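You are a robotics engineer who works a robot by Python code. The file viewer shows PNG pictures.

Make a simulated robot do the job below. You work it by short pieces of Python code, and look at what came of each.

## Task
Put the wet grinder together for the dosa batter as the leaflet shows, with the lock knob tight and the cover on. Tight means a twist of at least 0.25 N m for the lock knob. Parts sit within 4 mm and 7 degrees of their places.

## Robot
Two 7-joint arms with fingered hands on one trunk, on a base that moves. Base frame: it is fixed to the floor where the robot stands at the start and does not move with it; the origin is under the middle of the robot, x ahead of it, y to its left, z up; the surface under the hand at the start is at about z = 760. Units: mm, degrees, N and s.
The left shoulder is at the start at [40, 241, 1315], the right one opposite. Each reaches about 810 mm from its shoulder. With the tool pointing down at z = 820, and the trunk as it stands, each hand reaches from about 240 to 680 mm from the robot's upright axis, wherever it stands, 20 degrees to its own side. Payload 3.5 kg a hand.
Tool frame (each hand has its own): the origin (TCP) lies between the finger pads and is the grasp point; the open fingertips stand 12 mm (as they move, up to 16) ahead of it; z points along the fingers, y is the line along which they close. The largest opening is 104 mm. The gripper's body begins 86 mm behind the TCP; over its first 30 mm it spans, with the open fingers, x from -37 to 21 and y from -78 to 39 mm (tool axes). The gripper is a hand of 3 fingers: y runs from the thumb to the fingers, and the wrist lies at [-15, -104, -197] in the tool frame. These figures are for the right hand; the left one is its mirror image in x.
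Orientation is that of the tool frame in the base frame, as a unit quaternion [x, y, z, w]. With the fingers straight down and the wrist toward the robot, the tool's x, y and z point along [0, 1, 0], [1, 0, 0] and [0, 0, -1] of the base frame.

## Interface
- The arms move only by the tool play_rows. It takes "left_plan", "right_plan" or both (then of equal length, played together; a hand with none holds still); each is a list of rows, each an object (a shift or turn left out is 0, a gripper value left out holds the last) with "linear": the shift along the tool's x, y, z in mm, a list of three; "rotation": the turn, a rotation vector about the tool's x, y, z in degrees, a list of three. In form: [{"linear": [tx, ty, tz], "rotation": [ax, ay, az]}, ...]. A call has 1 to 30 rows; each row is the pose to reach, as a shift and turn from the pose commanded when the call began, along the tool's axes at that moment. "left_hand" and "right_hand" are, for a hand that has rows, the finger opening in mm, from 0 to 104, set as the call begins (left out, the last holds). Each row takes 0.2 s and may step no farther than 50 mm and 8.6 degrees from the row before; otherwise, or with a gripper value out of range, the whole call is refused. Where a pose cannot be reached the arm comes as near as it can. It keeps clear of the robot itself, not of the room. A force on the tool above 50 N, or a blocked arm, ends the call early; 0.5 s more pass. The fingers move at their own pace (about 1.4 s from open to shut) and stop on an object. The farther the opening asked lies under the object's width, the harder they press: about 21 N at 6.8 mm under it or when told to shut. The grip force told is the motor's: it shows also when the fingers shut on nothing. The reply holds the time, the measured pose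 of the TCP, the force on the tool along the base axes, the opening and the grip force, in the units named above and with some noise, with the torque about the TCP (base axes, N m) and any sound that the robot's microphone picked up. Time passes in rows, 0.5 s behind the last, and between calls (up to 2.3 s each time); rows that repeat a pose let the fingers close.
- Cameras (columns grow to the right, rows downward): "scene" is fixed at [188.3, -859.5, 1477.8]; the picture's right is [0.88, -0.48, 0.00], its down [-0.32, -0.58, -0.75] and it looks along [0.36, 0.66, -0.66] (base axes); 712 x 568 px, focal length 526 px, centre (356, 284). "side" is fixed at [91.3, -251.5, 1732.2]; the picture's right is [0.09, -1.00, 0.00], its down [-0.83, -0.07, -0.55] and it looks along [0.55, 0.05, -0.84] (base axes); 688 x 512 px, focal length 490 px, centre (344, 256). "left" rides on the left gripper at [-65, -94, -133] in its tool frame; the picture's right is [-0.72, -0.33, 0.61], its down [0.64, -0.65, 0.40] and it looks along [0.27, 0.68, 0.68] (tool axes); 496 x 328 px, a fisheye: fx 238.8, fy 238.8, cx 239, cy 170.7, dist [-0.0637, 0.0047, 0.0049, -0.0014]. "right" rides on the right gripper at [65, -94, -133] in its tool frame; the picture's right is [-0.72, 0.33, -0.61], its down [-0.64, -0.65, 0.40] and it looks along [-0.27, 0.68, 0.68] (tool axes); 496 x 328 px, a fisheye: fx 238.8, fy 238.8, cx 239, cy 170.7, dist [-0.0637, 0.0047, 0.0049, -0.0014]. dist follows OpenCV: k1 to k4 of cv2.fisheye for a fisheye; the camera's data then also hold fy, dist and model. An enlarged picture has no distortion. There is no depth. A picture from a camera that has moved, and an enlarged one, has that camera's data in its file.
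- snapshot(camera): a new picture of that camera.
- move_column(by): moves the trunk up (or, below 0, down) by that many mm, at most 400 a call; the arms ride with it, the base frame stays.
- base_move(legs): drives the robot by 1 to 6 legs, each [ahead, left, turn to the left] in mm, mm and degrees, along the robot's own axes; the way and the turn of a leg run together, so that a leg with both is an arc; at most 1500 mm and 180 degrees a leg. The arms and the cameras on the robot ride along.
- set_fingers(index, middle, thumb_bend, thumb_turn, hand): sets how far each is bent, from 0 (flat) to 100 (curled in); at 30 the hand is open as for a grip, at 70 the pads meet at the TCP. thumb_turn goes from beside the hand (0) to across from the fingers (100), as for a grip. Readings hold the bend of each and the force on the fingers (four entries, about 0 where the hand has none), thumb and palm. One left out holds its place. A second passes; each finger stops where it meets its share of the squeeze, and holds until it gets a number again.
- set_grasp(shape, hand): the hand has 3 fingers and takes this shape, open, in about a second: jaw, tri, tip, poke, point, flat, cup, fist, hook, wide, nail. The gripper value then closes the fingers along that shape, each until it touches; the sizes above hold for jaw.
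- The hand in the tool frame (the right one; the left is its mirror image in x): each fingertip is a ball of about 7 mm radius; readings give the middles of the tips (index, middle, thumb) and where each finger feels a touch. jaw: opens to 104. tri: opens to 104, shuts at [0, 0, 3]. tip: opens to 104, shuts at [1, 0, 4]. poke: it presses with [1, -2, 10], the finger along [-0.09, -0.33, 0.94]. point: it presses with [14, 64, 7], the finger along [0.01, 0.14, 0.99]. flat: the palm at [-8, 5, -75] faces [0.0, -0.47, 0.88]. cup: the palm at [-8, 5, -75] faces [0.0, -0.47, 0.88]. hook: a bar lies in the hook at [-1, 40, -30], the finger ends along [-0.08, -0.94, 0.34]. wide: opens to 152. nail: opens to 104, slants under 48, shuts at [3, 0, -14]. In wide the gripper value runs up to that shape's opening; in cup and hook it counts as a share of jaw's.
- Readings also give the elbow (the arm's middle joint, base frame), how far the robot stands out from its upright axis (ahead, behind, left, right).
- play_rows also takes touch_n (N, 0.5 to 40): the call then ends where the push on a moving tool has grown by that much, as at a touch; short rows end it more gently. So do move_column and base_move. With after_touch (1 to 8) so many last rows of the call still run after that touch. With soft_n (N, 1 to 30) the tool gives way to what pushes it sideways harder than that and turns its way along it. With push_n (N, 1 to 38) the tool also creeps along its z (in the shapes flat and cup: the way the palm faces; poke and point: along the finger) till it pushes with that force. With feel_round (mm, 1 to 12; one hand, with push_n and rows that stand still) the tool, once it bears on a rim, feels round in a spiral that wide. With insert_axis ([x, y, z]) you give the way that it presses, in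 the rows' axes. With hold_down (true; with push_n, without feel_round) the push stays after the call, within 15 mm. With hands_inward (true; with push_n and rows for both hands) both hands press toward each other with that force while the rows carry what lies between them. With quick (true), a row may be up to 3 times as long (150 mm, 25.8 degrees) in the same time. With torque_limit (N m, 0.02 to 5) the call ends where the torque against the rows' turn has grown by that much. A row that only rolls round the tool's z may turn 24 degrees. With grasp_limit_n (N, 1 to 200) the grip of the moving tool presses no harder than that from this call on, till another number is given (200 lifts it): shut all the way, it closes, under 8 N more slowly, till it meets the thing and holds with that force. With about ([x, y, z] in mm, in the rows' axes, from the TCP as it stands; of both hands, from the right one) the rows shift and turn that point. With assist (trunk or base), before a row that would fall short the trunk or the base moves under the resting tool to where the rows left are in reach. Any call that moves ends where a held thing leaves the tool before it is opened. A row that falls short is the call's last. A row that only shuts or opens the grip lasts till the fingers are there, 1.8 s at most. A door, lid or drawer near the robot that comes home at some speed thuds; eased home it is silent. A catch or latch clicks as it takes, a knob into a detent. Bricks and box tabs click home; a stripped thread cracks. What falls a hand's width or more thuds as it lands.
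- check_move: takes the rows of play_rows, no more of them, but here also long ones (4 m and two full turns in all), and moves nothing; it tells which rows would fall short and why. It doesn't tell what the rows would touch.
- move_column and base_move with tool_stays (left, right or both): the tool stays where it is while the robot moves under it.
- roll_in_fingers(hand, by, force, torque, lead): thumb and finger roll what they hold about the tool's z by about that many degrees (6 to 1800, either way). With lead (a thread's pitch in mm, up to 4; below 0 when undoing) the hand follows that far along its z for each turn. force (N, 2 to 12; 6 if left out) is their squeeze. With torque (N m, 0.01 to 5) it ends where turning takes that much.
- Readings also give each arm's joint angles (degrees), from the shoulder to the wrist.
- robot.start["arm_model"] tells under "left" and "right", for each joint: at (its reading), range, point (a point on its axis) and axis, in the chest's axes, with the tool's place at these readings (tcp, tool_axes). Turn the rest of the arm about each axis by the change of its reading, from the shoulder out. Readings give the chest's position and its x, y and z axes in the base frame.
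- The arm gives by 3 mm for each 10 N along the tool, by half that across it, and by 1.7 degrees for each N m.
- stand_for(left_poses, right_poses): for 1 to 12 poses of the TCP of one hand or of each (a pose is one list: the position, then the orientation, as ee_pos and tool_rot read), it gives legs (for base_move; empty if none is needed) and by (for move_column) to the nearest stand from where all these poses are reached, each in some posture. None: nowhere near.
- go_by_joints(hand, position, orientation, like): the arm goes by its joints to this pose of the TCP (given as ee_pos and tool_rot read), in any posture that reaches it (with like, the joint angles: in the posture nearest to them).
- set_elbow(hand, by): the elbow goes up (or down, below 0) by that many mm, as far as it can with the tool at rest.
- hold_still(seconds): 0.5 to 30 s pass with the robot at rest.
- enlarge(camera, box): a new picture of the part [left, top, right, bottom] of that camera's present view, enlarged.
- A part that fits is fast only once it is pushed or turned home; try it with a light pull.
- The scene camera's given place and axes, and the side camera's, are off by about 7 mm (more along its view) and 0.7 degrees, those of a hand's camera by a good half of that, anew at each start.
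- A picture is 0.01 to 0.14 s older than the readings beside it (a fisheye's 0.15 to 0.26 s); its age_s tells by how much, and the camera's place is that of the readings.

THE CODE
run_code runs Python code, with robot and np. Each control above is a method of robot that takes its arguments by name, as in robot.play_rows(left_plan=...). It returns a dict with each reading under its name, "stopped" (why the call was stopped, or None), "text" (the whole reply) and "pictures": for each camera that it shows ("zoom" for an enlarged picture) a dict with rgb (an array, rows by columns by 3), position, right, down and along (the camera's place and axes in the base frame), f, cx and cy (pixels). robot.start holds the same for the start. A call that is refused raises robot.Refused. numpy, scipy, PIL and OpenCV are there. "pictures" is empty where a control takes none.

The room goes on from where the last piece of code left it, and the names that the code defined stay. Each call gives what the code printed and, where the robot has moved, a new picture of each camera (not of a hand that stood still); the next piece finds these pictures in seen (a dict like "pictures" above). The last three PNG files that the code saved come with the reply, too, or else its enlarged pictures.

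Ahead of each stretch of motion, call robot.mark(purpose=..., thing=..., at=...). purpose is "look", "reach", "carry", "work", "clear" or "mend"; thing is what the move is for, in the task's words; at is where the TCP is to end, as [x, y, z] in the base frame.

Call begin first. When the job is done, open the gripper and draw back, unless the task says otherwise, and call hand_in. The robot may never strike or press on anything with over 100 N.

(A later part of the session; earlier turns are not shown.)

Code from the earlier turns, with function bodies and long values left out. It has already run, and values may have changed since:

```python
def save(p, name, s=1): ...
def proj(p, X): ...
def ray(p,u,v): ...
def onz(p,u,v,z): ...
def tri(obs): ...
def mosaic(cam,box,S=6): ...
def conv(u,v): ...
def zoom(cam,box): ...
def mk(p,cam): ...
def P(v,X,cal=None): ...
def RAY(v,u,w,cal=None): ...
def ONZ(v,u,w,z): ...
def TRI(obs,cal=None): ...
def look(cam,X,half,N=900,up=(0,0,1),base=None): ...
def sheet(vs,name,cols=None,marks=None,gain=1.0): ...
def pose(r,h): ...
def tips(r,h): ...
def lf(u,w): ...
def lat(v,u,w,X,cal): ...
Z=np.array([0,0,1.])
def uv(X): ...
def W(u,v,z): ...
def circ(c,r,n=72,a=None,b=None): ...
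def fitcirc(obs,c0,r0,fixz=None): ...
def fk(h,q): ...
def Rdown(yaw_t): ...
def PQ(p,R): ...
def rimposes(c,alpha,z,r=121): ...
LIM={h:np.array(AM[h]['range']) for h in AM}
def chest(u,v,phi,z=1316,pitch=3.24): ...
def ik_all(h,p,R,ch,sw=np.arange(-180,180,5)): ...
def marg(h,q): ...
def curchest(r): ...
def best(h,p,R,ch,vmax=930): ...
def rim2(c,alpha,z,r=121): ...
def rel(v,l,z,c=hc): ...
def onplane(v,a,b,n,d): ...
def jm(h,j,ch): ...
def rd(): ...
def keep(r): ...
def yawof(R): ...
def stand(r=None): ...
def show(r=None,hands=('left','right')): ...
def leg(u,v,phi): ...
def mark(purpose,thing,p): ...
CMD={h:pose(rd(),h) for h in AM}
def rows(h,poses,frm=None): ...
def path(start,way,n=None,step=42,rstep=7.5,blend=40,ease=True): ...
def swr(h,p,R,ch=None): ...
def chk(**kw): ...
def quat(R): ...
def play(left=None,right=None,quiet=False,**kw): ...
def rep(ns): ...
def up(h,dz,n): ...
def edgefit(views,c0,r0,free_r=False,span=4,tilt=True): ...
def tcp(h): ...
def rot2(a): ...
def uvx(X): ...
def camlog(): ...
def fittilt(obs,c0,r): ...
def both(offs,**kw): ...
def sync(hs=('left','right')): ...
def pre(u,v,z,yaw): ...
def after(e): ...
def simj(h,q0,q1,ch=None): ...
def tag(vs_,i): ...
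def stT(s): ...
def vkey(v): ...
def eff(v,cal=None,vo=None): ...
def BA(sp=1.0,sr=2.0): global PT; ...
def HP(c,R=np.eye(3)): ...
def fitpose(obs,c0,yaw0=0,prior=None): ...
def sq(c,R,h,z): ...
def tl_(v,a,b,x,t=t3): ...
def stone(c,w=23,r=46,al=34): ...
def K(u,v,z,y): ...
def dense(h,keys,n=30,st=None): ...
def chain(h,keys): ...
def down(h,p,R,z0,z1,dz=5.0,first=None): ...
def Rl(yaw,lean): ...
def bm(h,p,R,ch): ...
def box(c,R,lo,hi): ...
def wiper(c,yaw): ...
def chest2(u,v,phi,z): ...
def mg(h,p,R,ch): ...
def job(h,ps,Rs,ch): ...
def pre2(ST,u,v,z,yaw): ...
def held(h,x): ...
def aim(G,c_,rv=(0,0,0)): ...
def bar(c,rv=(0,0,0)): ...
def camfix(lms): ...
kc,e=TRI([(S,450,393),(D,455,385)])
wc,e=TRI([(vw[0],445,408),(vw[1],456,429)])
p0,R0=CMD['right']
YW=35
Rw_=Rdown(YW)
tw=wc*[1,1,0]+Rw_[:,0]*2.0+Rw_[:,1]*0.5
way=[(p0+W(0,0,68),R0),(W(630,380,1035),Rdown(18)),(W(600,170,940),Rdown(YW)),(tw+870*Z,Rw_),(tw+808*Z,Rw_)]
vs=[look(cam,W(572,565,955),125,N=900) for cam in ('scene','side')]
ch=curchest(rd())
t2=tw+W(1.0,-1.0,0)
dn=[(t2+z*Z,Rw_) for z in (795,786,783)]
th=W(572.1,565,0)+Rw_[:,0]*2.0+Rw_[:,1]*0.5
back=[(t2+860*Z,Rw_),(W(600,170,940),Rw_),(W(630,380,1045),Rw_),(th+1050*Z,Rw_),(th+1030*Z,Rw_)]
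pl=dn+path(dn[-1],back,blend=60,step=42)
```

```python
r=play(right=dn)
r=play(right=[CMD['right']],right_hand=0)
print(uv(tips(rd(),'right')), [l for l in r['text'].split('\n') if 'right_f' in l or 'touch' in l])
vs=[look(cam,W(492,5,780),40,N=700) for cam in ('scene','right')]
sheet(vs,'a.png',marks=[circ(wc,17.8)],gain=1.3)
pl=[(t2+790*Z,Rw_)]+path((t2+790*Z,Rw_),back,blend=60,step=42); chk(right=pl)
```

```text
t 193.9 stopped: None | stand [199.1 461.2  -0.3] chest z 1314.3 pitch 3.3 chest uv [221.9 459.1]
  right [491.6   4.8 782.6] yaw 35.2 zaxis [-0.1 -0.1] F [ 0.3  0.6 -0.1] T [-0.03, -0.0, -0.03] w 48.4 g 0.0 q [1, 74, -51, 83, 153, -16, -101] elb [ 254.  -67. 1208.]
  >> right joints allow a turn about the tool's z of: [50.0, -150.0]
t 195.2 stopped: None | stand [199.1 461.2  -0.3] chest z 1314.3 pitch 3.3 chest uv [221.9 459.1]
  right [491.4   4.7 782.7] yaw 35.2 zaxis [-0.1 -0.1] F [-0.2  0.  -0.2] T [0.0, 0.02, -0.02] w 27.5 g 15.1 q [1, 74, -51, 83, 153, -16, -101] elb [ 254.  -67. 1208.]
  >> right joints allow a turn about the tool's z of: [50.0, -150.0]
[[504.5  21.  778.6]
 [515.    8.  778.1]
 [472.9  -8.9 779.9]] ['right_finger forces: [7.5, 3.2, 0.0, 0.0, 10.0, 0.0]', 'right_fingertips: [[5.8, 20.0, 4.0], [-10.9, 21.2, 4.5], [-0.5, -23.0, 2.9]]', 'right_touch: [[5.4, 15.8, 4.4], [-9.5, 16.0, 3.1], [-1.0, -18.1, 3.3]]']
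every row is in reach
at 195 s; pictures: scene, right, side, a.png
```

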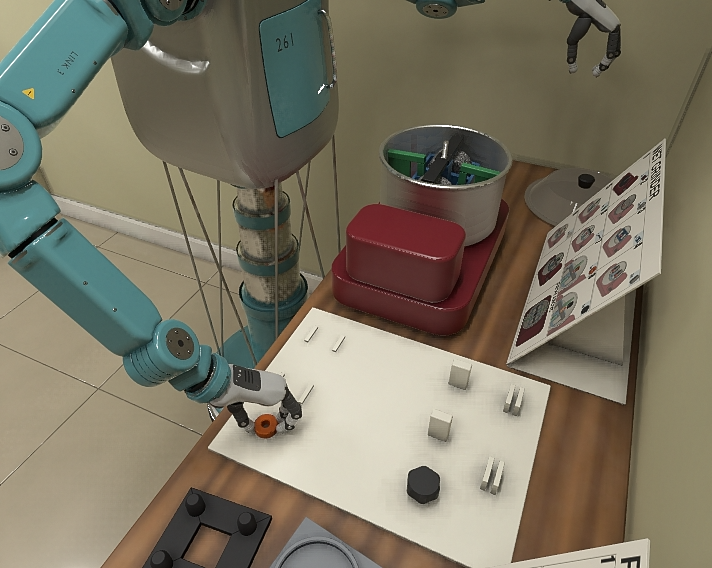

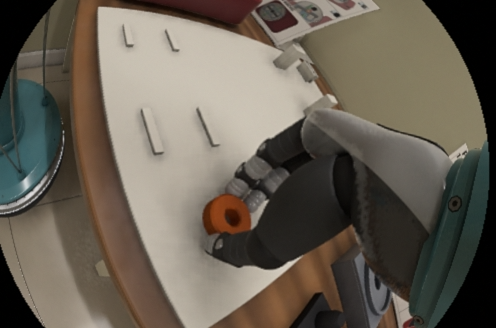

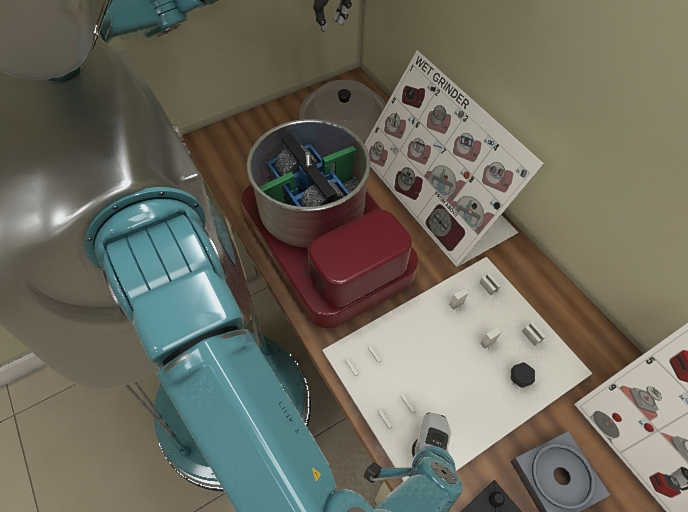

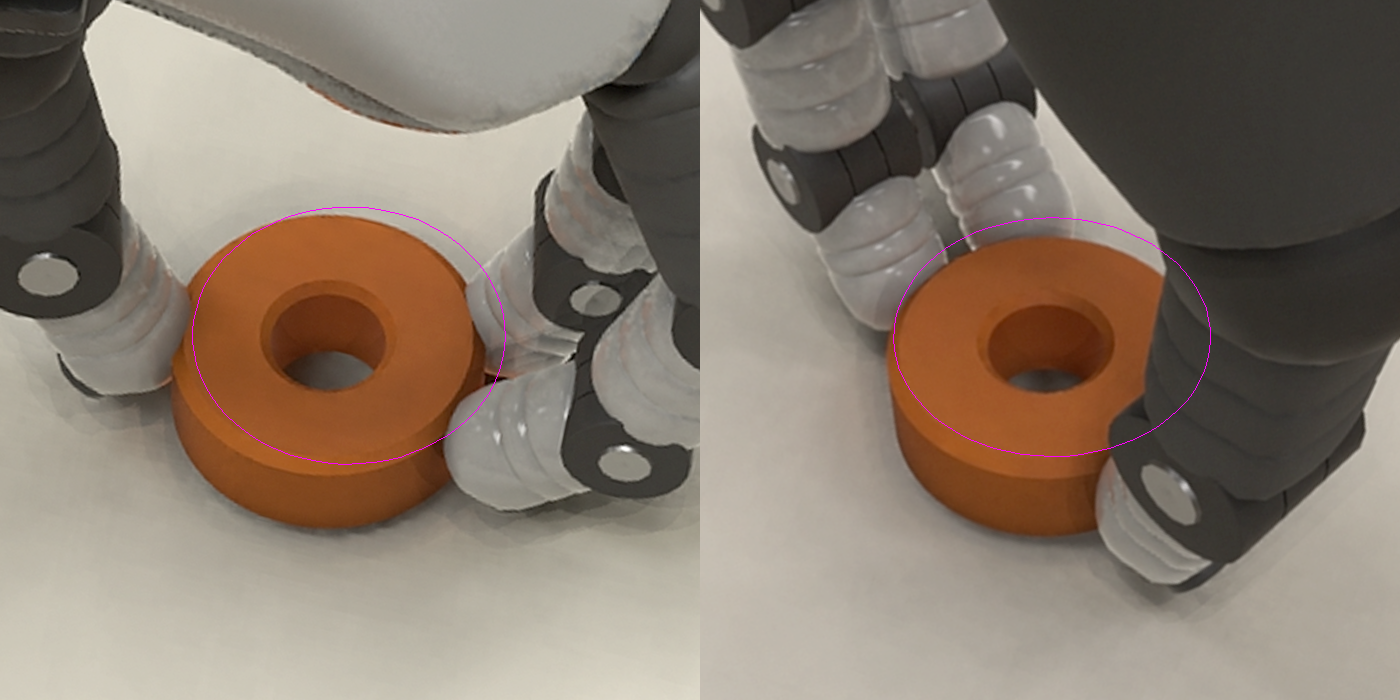

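```python
th=W(572.1,565,0)+Rw_[:,0]*1.0+Rw_[:,1]*1.5
mark('carry','washer',th+988*Z)
back=[(t2+860*Z,Rw_),(W(600,170,940),Rw_),(W(630,380,1045),Rw_),(th+1052*Z,Rw_),(th+1027*Z,Rw_)]
pl=[(t2+790*Z,Rw_)]+path((t2+790*Z,Rw_),back,blend=60,step=42)
print([uv(a).round().tolist() for a,b in pl[-5:]])
r=play(right=pl)
print([l for l in r['text'].split('\n') if 'right_f' in l or 'touch' in l])
vs=[look(cam,W(572,565,1008),40,N=900) for cam in ('scene','side','right')]
vs.append(vs[-1])
sheet(vs,'a.png',cols=2,gain=1.4)
```

```text
[[606.0, 460.0, 1048.0], [594.0, 498.0, 1049.0], [582.0, 537.0, 1049.0], [574.0, 564.0, 1040.0], [573.0, 567.0, 1027.0]]
t 199.8 stopped: None | stand [199.1 461.2  -0.3] chest z 1316.2 pitch 3.2 chest uv [221.  459.8]
  right [ 570.9  565.5 1024.7] yaw 35.2 zaxis [-0.1 -0.1] F [-0.5  0.4 -0.6] T [0.01, -0.04, 0.01] w 24.8 g 20.9 q [54, 3, -73, 109, 24, -90, 50] elb [ 476.  228. 1129.]
  >> right joints allow a turn about the tool's z of: [40.0, -140.0]
['right_finger forces: [15.1, 5.9, 0.1, 0.1, 19.5, 0.1]', 'right_fingertips: [[7.3, 19.8, 3.6], [-10.9, 20.6, 3.3], [0.6, -22.0, 3.4]]', 'right_touch: [[6.0, 15.8, 3.8], [-7.4, 17.4, 2.7], [0.0, -17.5, 2.2]]']
at 200 s; pictures: scene, right, side, a.png
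```

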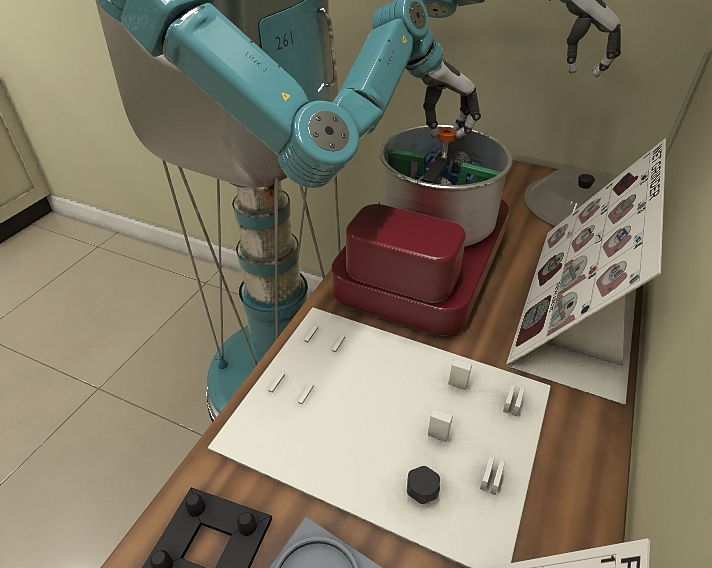

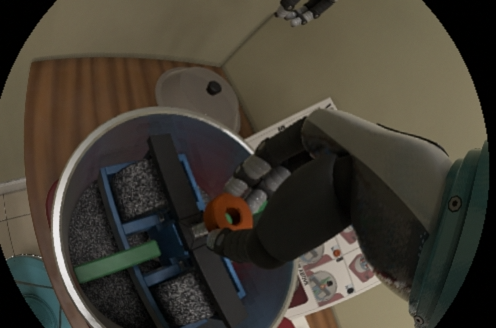

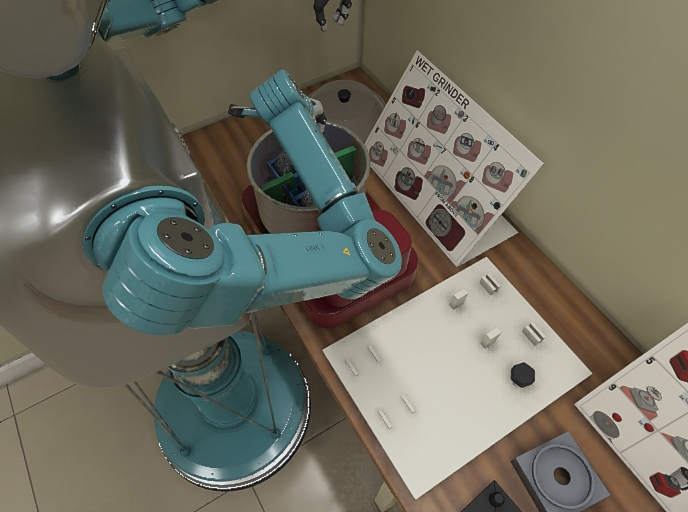

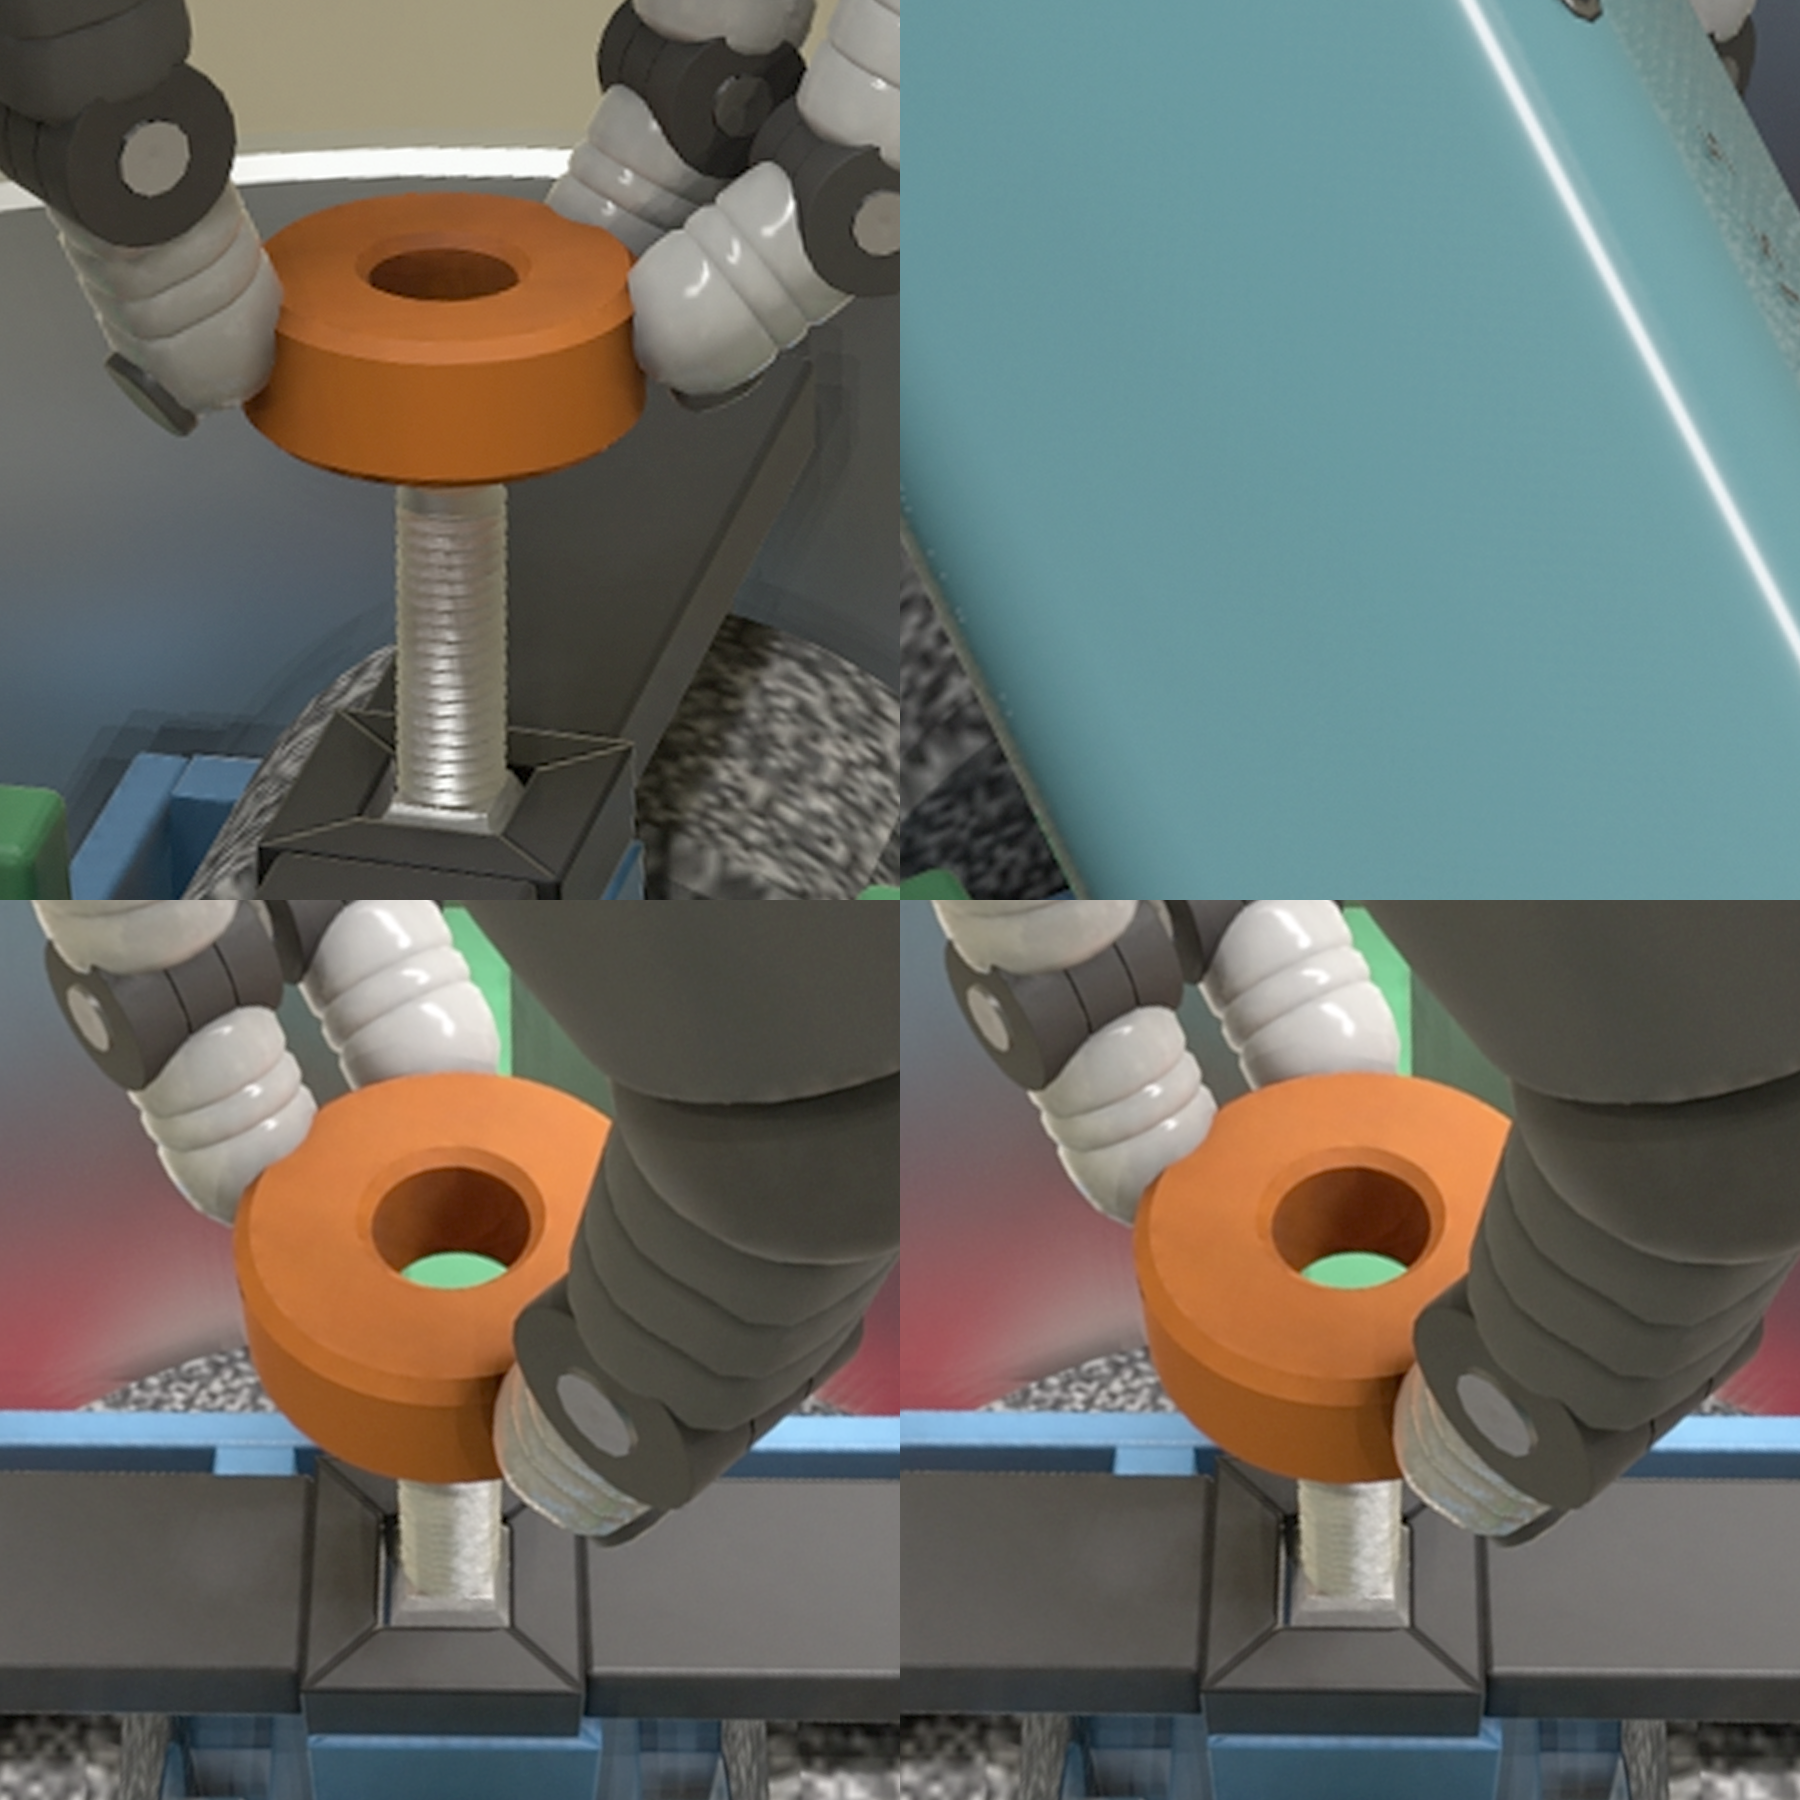

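```python
p0,R0=CMD['right']; pxy=p0+W(0.5,0,0)
pl=down('right',pxy,R0,1027,986,5)
r=play(right=pl,touch_n=3.5)
if r['stopped']: CMD['right']=(pxy*[1,1,0]+(tcp('right')[2]+0.8)*Z,R0)
print([l for l in r['text'].split('\n') if 'right_f' in l or 'touch' in l])
vs=[look(cam,W(572,565,985),40,N=900) for cam in ('scene','right')]
sheet(vs,'a.png',gain=1.4,marks=[circ(W(572.1,565,988.3),17.8),circ(W(572.1,565,973.3),17.8)])
```

```text
t 202.0 stopped: None | stand [199.1 461.2  -0.3] chest z 1316.3 pitch 3.2 chest uv [220.8 459.8]
  right [572.1 566.2 987.1] yaw 35.2 zaxis [-0.1 -0.1] F [ 1.1 -0.6  2.4] T [0.01, 0.03, -0.01] w 24.8 g 21.1 q [50, 4, -76, 106, 21, -85, 50] elb [ 465.  225. 1116.]
  >> right joints allow a turn about the tool's z of: [50.0, -140.0]
['right_finger forces: [15.3, 6.0, 0.0, 0.1, 19.8, 0.0]', 'right_fingertips: [[7.3, 19.8, 3.6], [-10.9, 20.6, 3.3], [0.6, -22.0, 3.4]]', 'right_touch: [[4.8, 14.8, 4.6], [-7.8, 16.9, 3.0], [0.9, -17.2, 2.9]]']
at 202 s; pictures: scene, right, side, a.png
```

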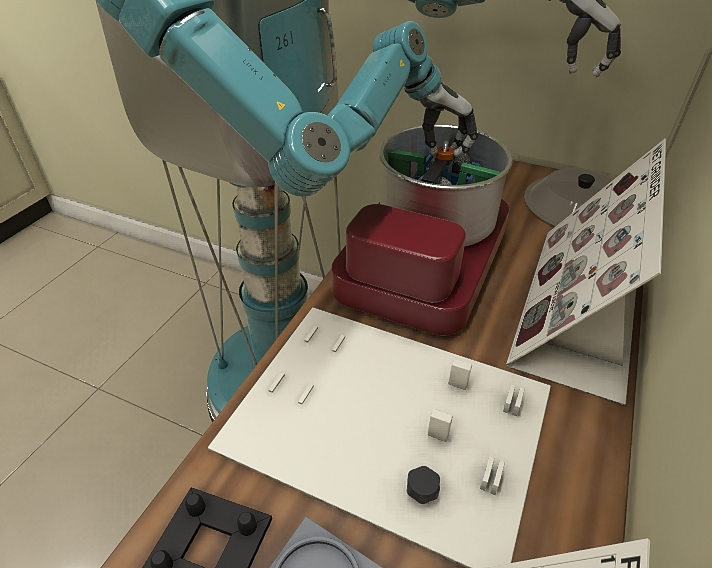

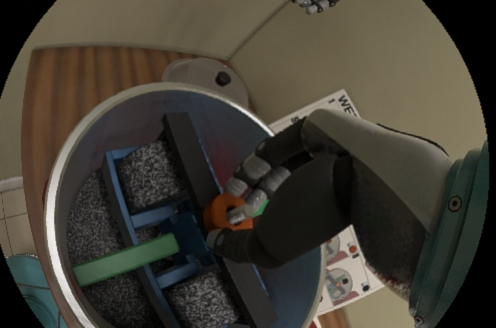

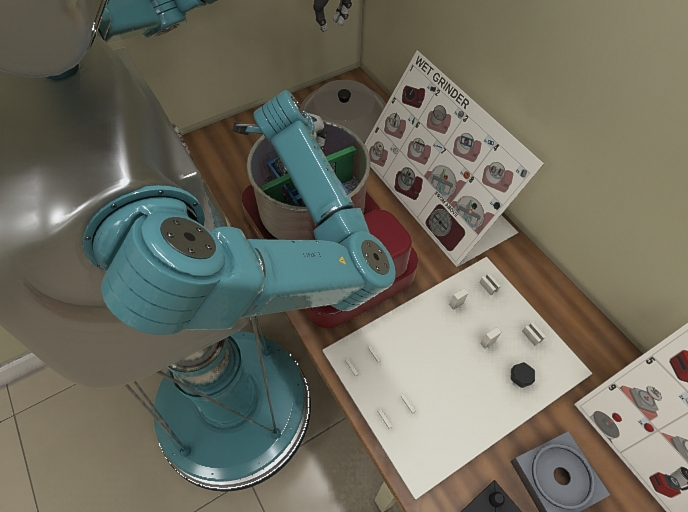

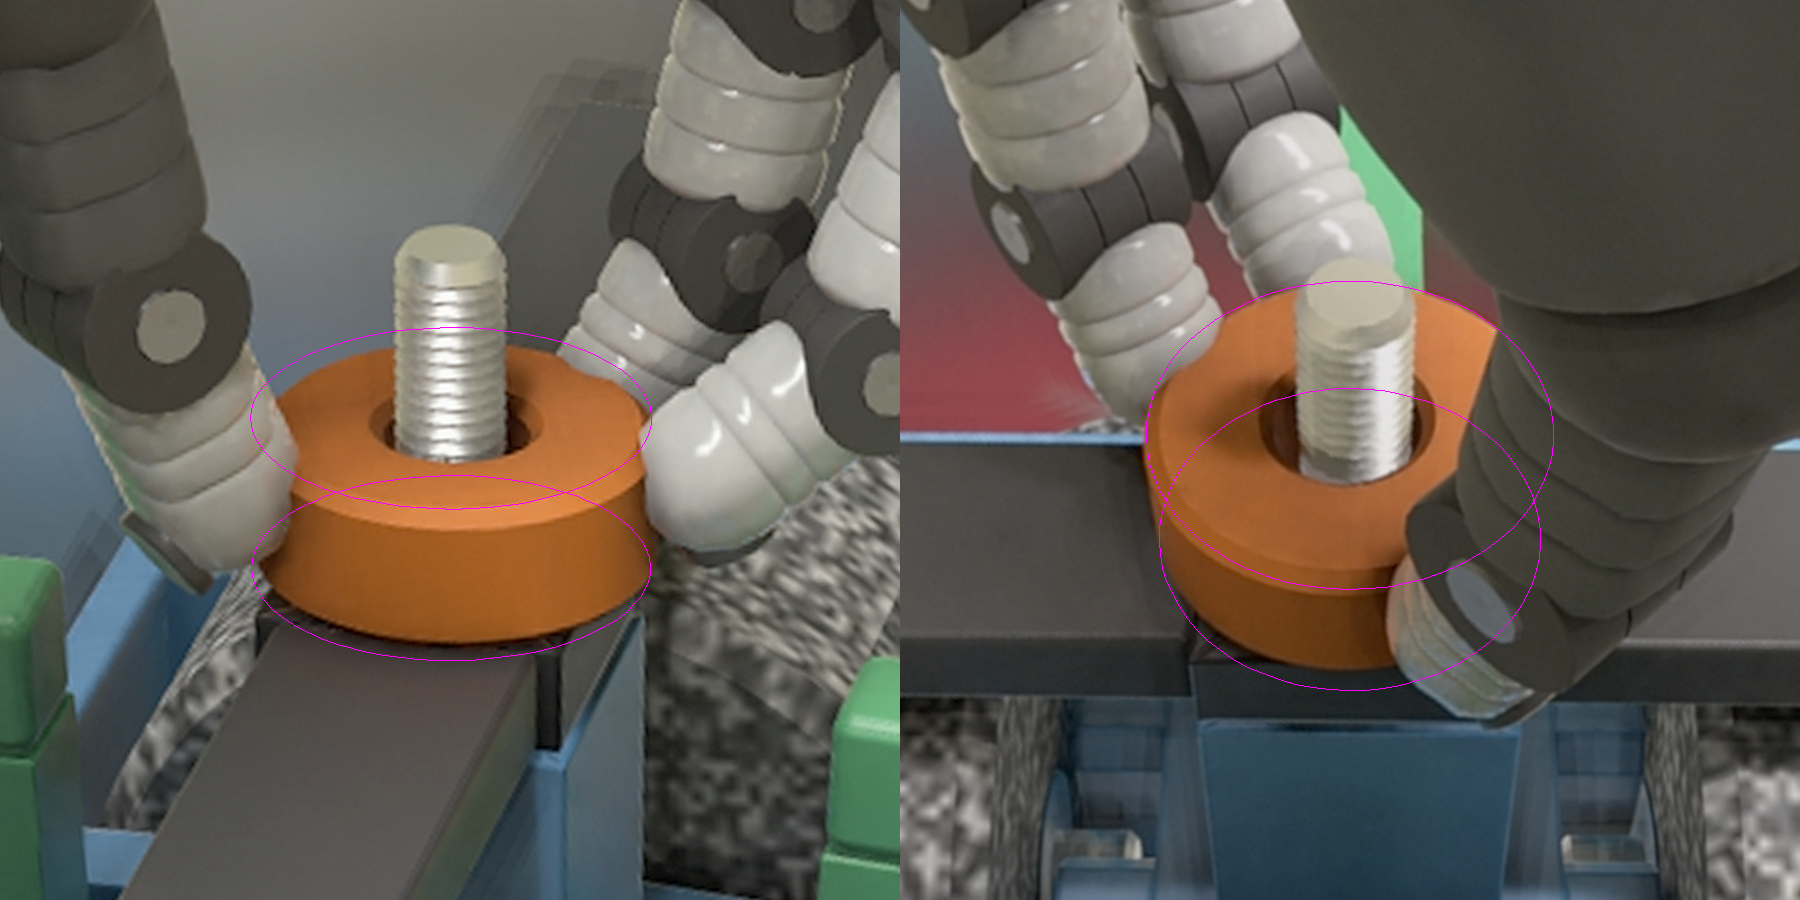

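```python
p0,R0=CMD['right']
Rk=Rdown(-45); tk=kc*[1,1,0]+Rk[:,0]*1.8+Rk[:,1]*1.0
rel=[(p0,R0),(p0,R0),(p0+6*Z,R0),(p0+22*Z,R0),(p0+40*Z,R0)]
way=[(p0+W(14,-35,55),Rdown(32)),(W(665,360,1025),Rdown(5)),(W(730,90,920),Rdown(-33)),(tk+865*Z,Rk),(tk+818*Z,Rk)]
pl=path(rel[-1],way,blend=70,step=44)
ch=curchest(rd())
print([uv(a).round().tolist() for a,b in pl]); print([mg('right',a,b,ch) for a,b in pl]); chk(right=rel[2:]+pl+[(tk+789.5*Z,Rk)])
# the way back, with the turn
Rp=Rdown(135); tp=W(572.1,565,0)+Rp[:,0]*1.8+Rp[:,1]*1.0
wayb=[(tk+850*Z,Rdown(-38)),(W(725,110,940),Rdown(5)),(W(660,340,1050),Rdown(65)),(tp+1058*Z,Rdown(130)),(tp+1034*Z,Rp)]
plb=path((tk+795*Z,Rk),wayb,blend=60,step=44,rstep=8.0); print(len(plb),[mg('right',a,b,ch) for a,b in plb])
```

```text
[[582.0, 546.0, 1033.0], [598.0, 508.0, 1037.0], [616.0, 469.0, 1035.0], [633.0, 431.0, 1032.0], [650.0, 392.0, 1027.0], [664.0, 353.0, 1019.0], [676.0, 315.0, 1007.0], [685.0, 276.0, 992.0], [694.0, 238.0, 977.0], [704.0, 199.0, 962.0], [713.0, 161.0, 948.0], [722.0, 122.0, 932.0], [730.0, 85.0, 914.0], [736.0, 49.0, 892.0], [740.0, 20.0, 863.0], [741.0, 10.0, 833.0], [741.0, 10.0, 818.0]]
[32, 29, 27, 26, 26, 27, 28, 30, 33, 37, 41, 47, 50, 53, 45, 37, 33]
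every row is in reach
25 [34, 45, 52, 56, 57, 54, 51, 48, 44, 42, 39, 38, 37, 37, 38, 39, 41, 43, 46, 47, 42, 36, 29, 24, 22]
at 202 s; pictures: scene, side
```

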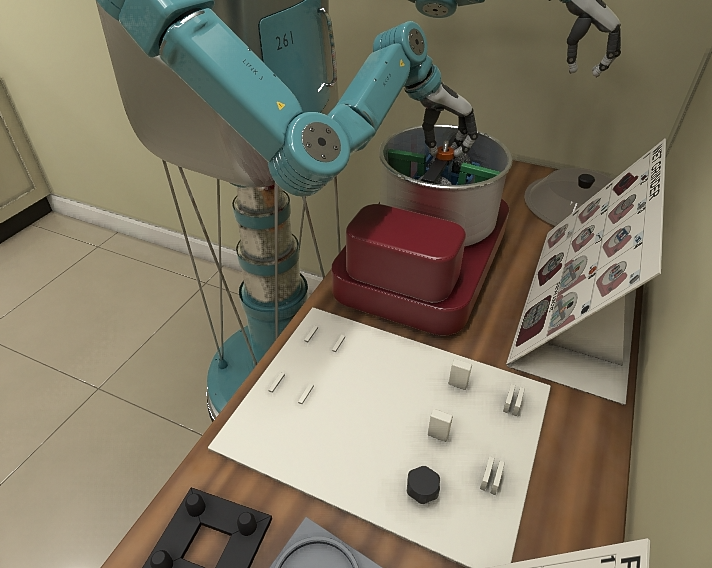

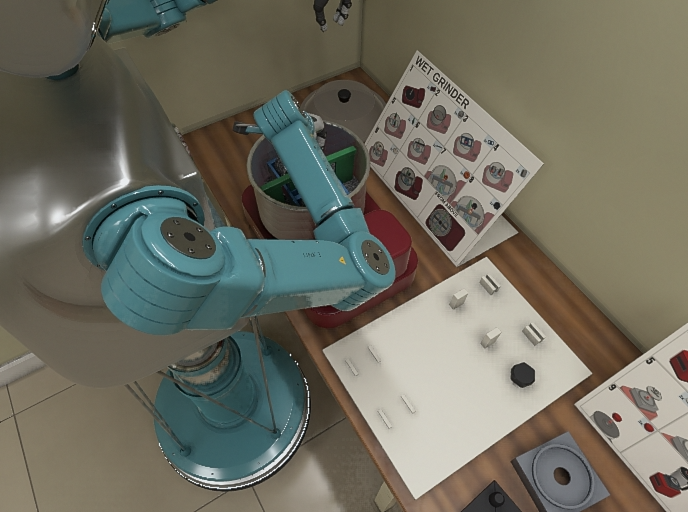

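```python
mark('clear','washer',p0+40*Z)
r=play(right=rel,right_hand=62)
mark('reach','lock knob',tk+789.5*Z)
r=play(right=pl)
print(uv(tips(rd(),'right')), 'knob in tool',(pose(rd(),'right')[1].T@(kc-tcp('right'))).round(1))
vs=[look(cam,W(739,9,800),50,N=600) for cam in ('scene','side','right')]
sheet(vs,'a.png',marks=[circ(kc,20.4)]+[t for t in tips(rd(),'right')],gain=1.3)
vs=[look(cam,W(572,565,980),45,N=700) for cam in ('scene','side')]
sheet(vs,'b.png',marks=[circ(W(572.1,565,987.5),16.6)],gain=1.4)
```

```text
t 205.3 stopped: None | stand [199.1 461.2  -0.3] chest z 1316.2 pitch 3.2 chest uv [221.  459.9]
  right [ 572.7  566.8 1022.3] yaw 35.3 zaxis [-0.1 -0.1] F [ 0.2 -0.1 -0.8] T [-0.01, -0.01, 0.0] w 60.2 g 0.0 q [53, 3, -72, 108, 24, -90, 50] elb [ 476.  230. 1129.]
  >> right joints allow a turn about the tool's z of: [40.0, -140.0]
t 209.2 stopped: None | stand [199.1 461.2  -0.3] chest z 1315.9 pitch 3.2 chest uv [221.1 459.9]
  right [736.9   7.6 818.2] yaw -45.1 zaxis [0.2 0. ] F [-0.4 -0.1  0.4] T [0.02, -0.0, -0.01] w 60.2 g 0.1 q [37, 38, -46, 60, 16, -55, 73] elb [ 396.   49. 1121.]
  >> right joints allow a turn about the tool's z of: [40.0, -40.0]
[[767.4 -15.1 814.4]
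 [755.8 -27.3 814.2]
 [709.5  35.9 815.3]] knob in tool [ 2.8  0.5 22.5]
at 209 s; pictures: scene, right, side, a.png, b.png
```

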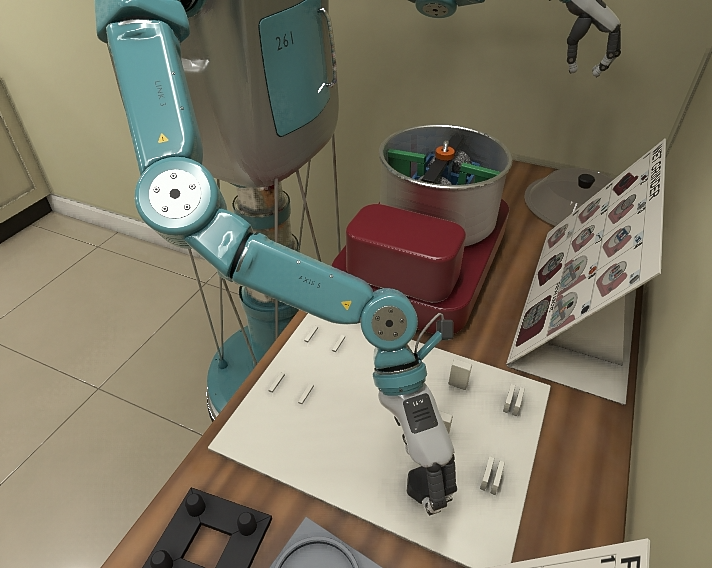

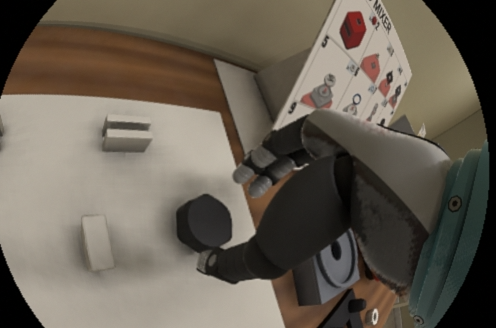

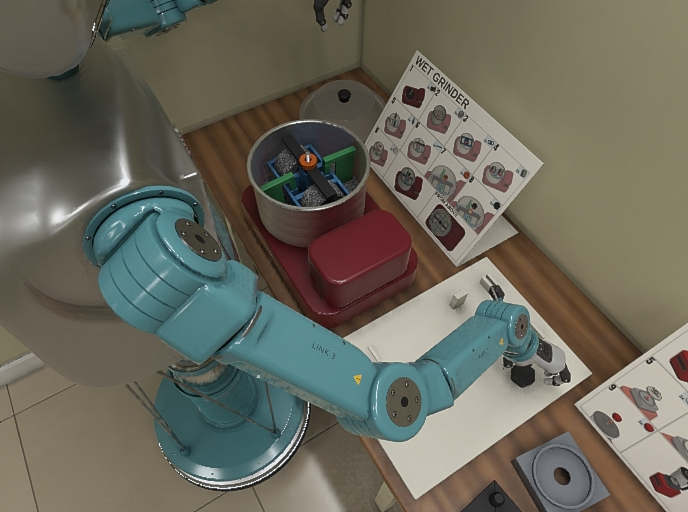

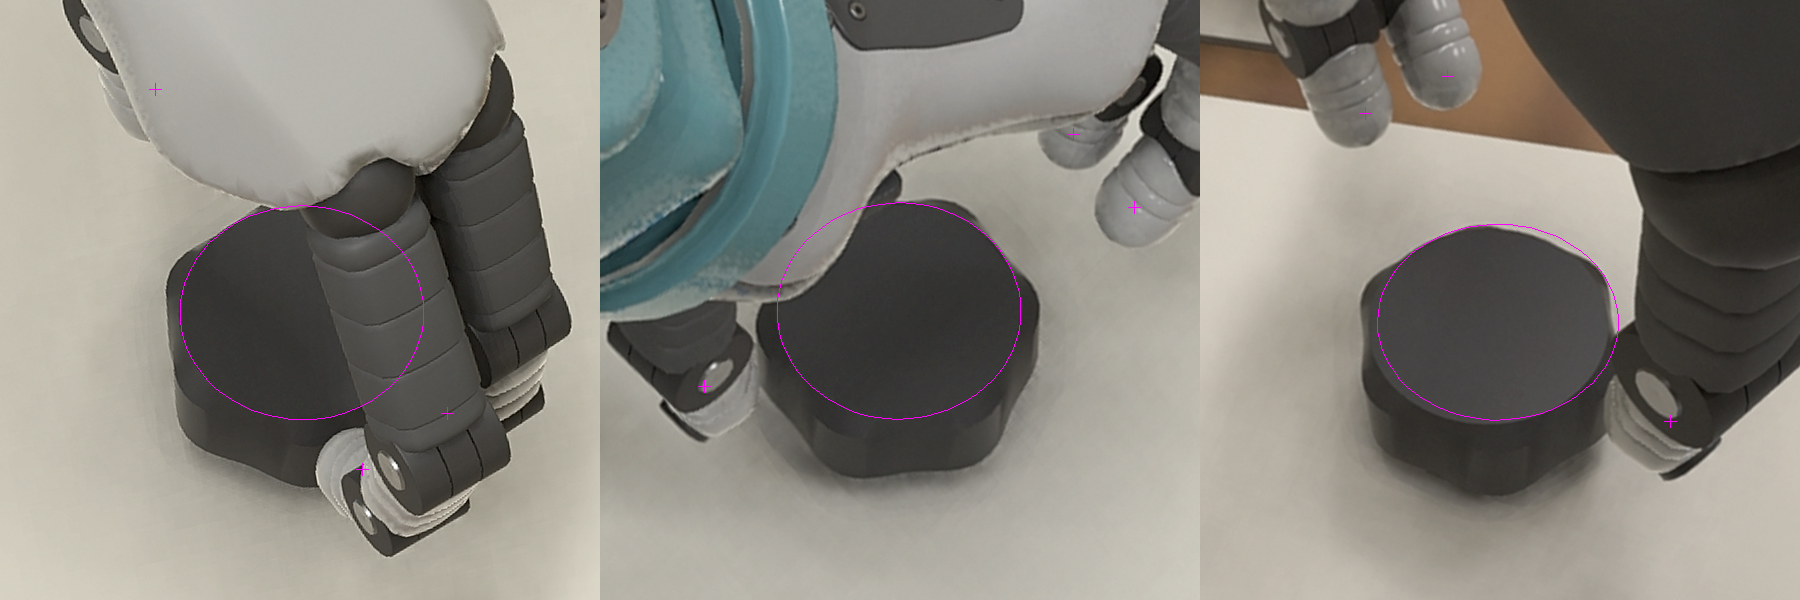

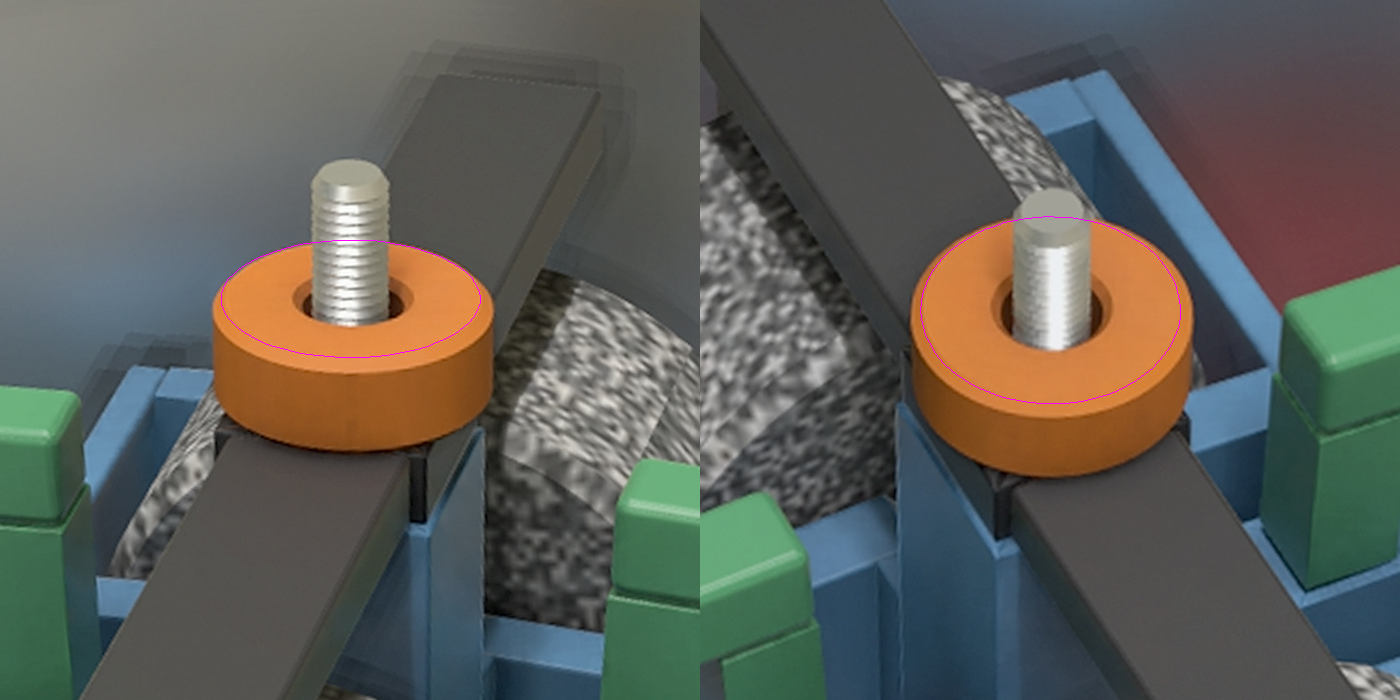

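```python
t2=tk+Rk[:,0]*3.0+Rk[:,1]*1.0
r=play(right=[(t2+z*Z,Rk) for z in (805,794,789.5)])
print('knob in tool',(pose(rd(),'right')[1].T@(kc-tcp('right'))).round(1))
vs=[look(cam,W(739,9,788),50,N=600) for cam in ('scene','side','right')]
sheet(vs,'a.png',marks=[circ(kc,20.4)]+[t for t in tips(rd(),'right')],gain=1.3)
```

```text
t 210.2 stopped: None | stand [199.1 461.2  -0.3] chest z 1315.8 pitch 3.2 chest uv [221.1 459.9]
  right [742.6  11.1 790. ] yaw -45.1 zaxis [0.2 0. ] F [-0.4  0.1  0. ] T [-0.02, -0.03, 0.01] w 60.2 g 0.1 q [39, 33, -47, 49, 14, -48, 72] elb [ 408.   72. 1112.]
  >> right joints allow a turn about the tool's z of: [30.0, -30.0]
knob in tool [-3.7 -1.  -5.7]
at 210 s; pictures: scene, right, side, a.png
```

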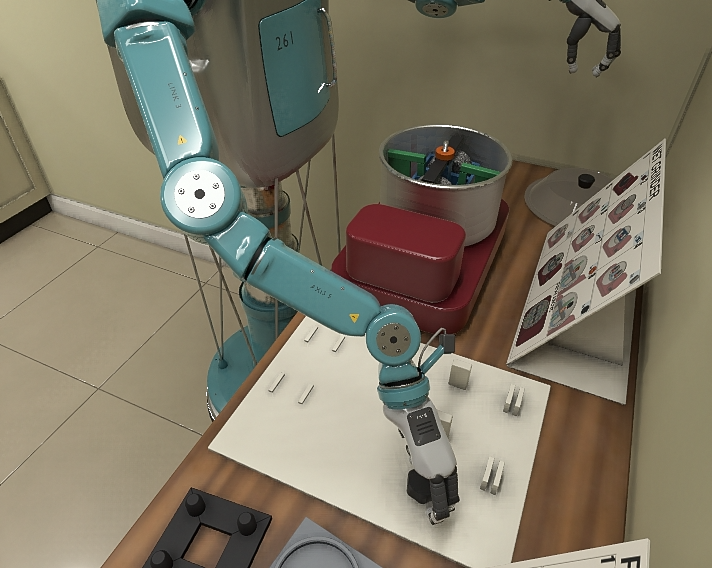

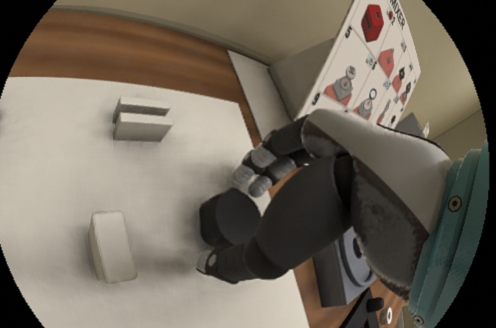

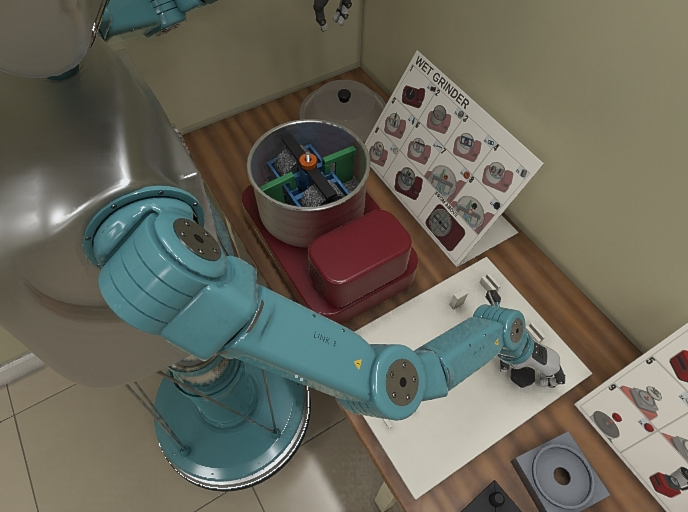

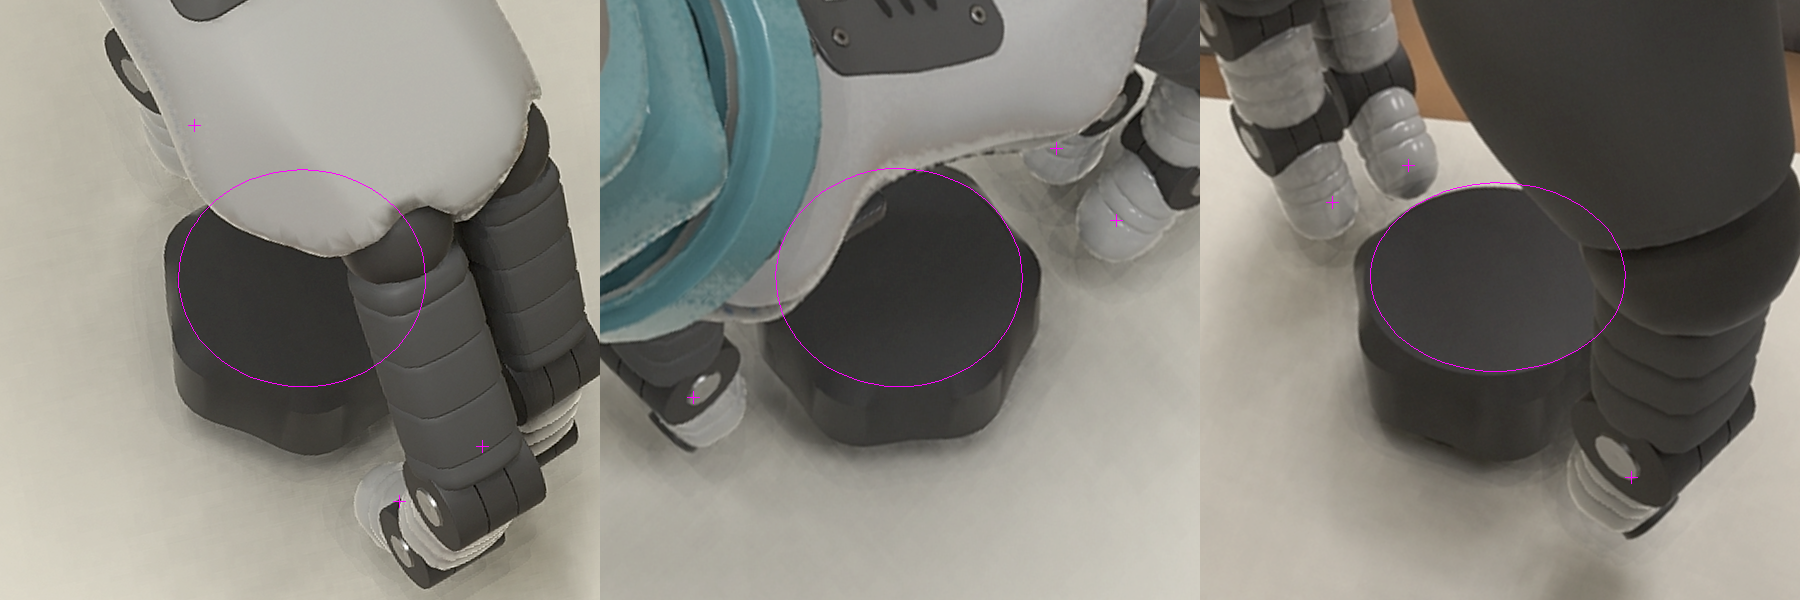

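```python
t3=t2-Rk[:,0]*2.2
k=(t3+789.3*Z,Rk)
r=play(right=[k,k,k,k],right_hand=0)
print('knob in tool',(pose(rd(),'right')[1].T@(kc-tcp('right'))).round(1), [l for l in r['text'].split('\n') if 'right_f' in l or 'touch' in l])
vs=[look(cam,W(739,9,788),45,N=600) for cam in ('scene','side','right')]
sheet(vs,'a.png',marks=[circ(kc,20.4)],gain=1.5)
wayb=[(t3+850*Z,Rdown(-38)),(W(725,110,940),Rdown(5)),(W(660,340,1050),Rdown(65)),(tp+1060*Z,Rdown(130)),(tp+1036*Z,Rp)]
plb=[(t3+796*Z,Rk)]+path((t3+796*Z,Rk),wayb,blend=60,step=44,rstep=8.0); print(len(plb)); chk(right=plb)
print([uv(a).round().tolist()+[round(yawof(b))] for a,b in plb])
```

```text
t 211.5 stopped: None | stand [199.1 461.2  -0.3] chest z 1315.8 pitch 3.2 chest uv [221.  459.9]
  right [741.5   9.8 789.2] yaw -45.1 zaxis [ 0.1 -0.1] F [ 0.3  0.7 -0.3] T [0.03, 0.02, 0.02] w 40.4 g 15.4 q [38, 34, -46, 49, 14, -48, 72] elb [ 403.   69. 1112.]
  >> right joints allow a turn about the tool's z of: [30.0, -30.0]
knob in tool [-2.  -1.2 -6.5] ['right_finger forces: [2.3, 0.7, 0.0, 0.0, 2.9, 0.0]', 'right_fingertips: [[5.9, 26.0, 3.6], [-11.0, 26.5, 4.0], [0.3, -29.1, 2.8]]', 'right_touch: [[5.2, 19.8, 3.8], [-9.6, 20.1, 4.2], [-2.3, -24.4, 3.0]]']
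26
every row is in reach
[[743.0, 10.0, 796.0, -45], [742.0, 11.0, 819.0, -42], [740.0, 24.0, 854.0, -36], [738.0, 37.0, 873.0, -28], [735.0, 53.0, 889.0, -21], [732.0, 70.0, 904.0, -13], [728.0, 88.0, 919.0, -5], [724.0, 106.0, 932.0, 3], [718.0, 132.0, 949.0, 10], [711.0, 161.0, 964.0, 18], [702.0, 190.0, 978.0, 26], [694.0, 220.0, 992.0, 34], [686.0, 249.0, 1007.0, 41], [677.0, 279.0, 1021.0, 49], [669.0, 308.0, 1034.0, 57], [659.0, 339.0, 1044.0, 65], [650.0, 364.0, 1049.0, 72], [640.0, 389.0, 1052.0, 80], [630.0, 414.0, 1053.0, 88], [620.0, 439.0, 1054.0, 96], [610.0, 464.0, 1056.0, 103], [600.0, 489.0, 1057.0, 111], [590.0, 514.0, 1058.0, 119], [580.0, 539.0, 1057.0, 126], [572.0, 561.0, 1049.0, 132], [570.0, 564.0, 1036.0, 135]]
at 211 s; pictures: scene, right, side, a.png
```

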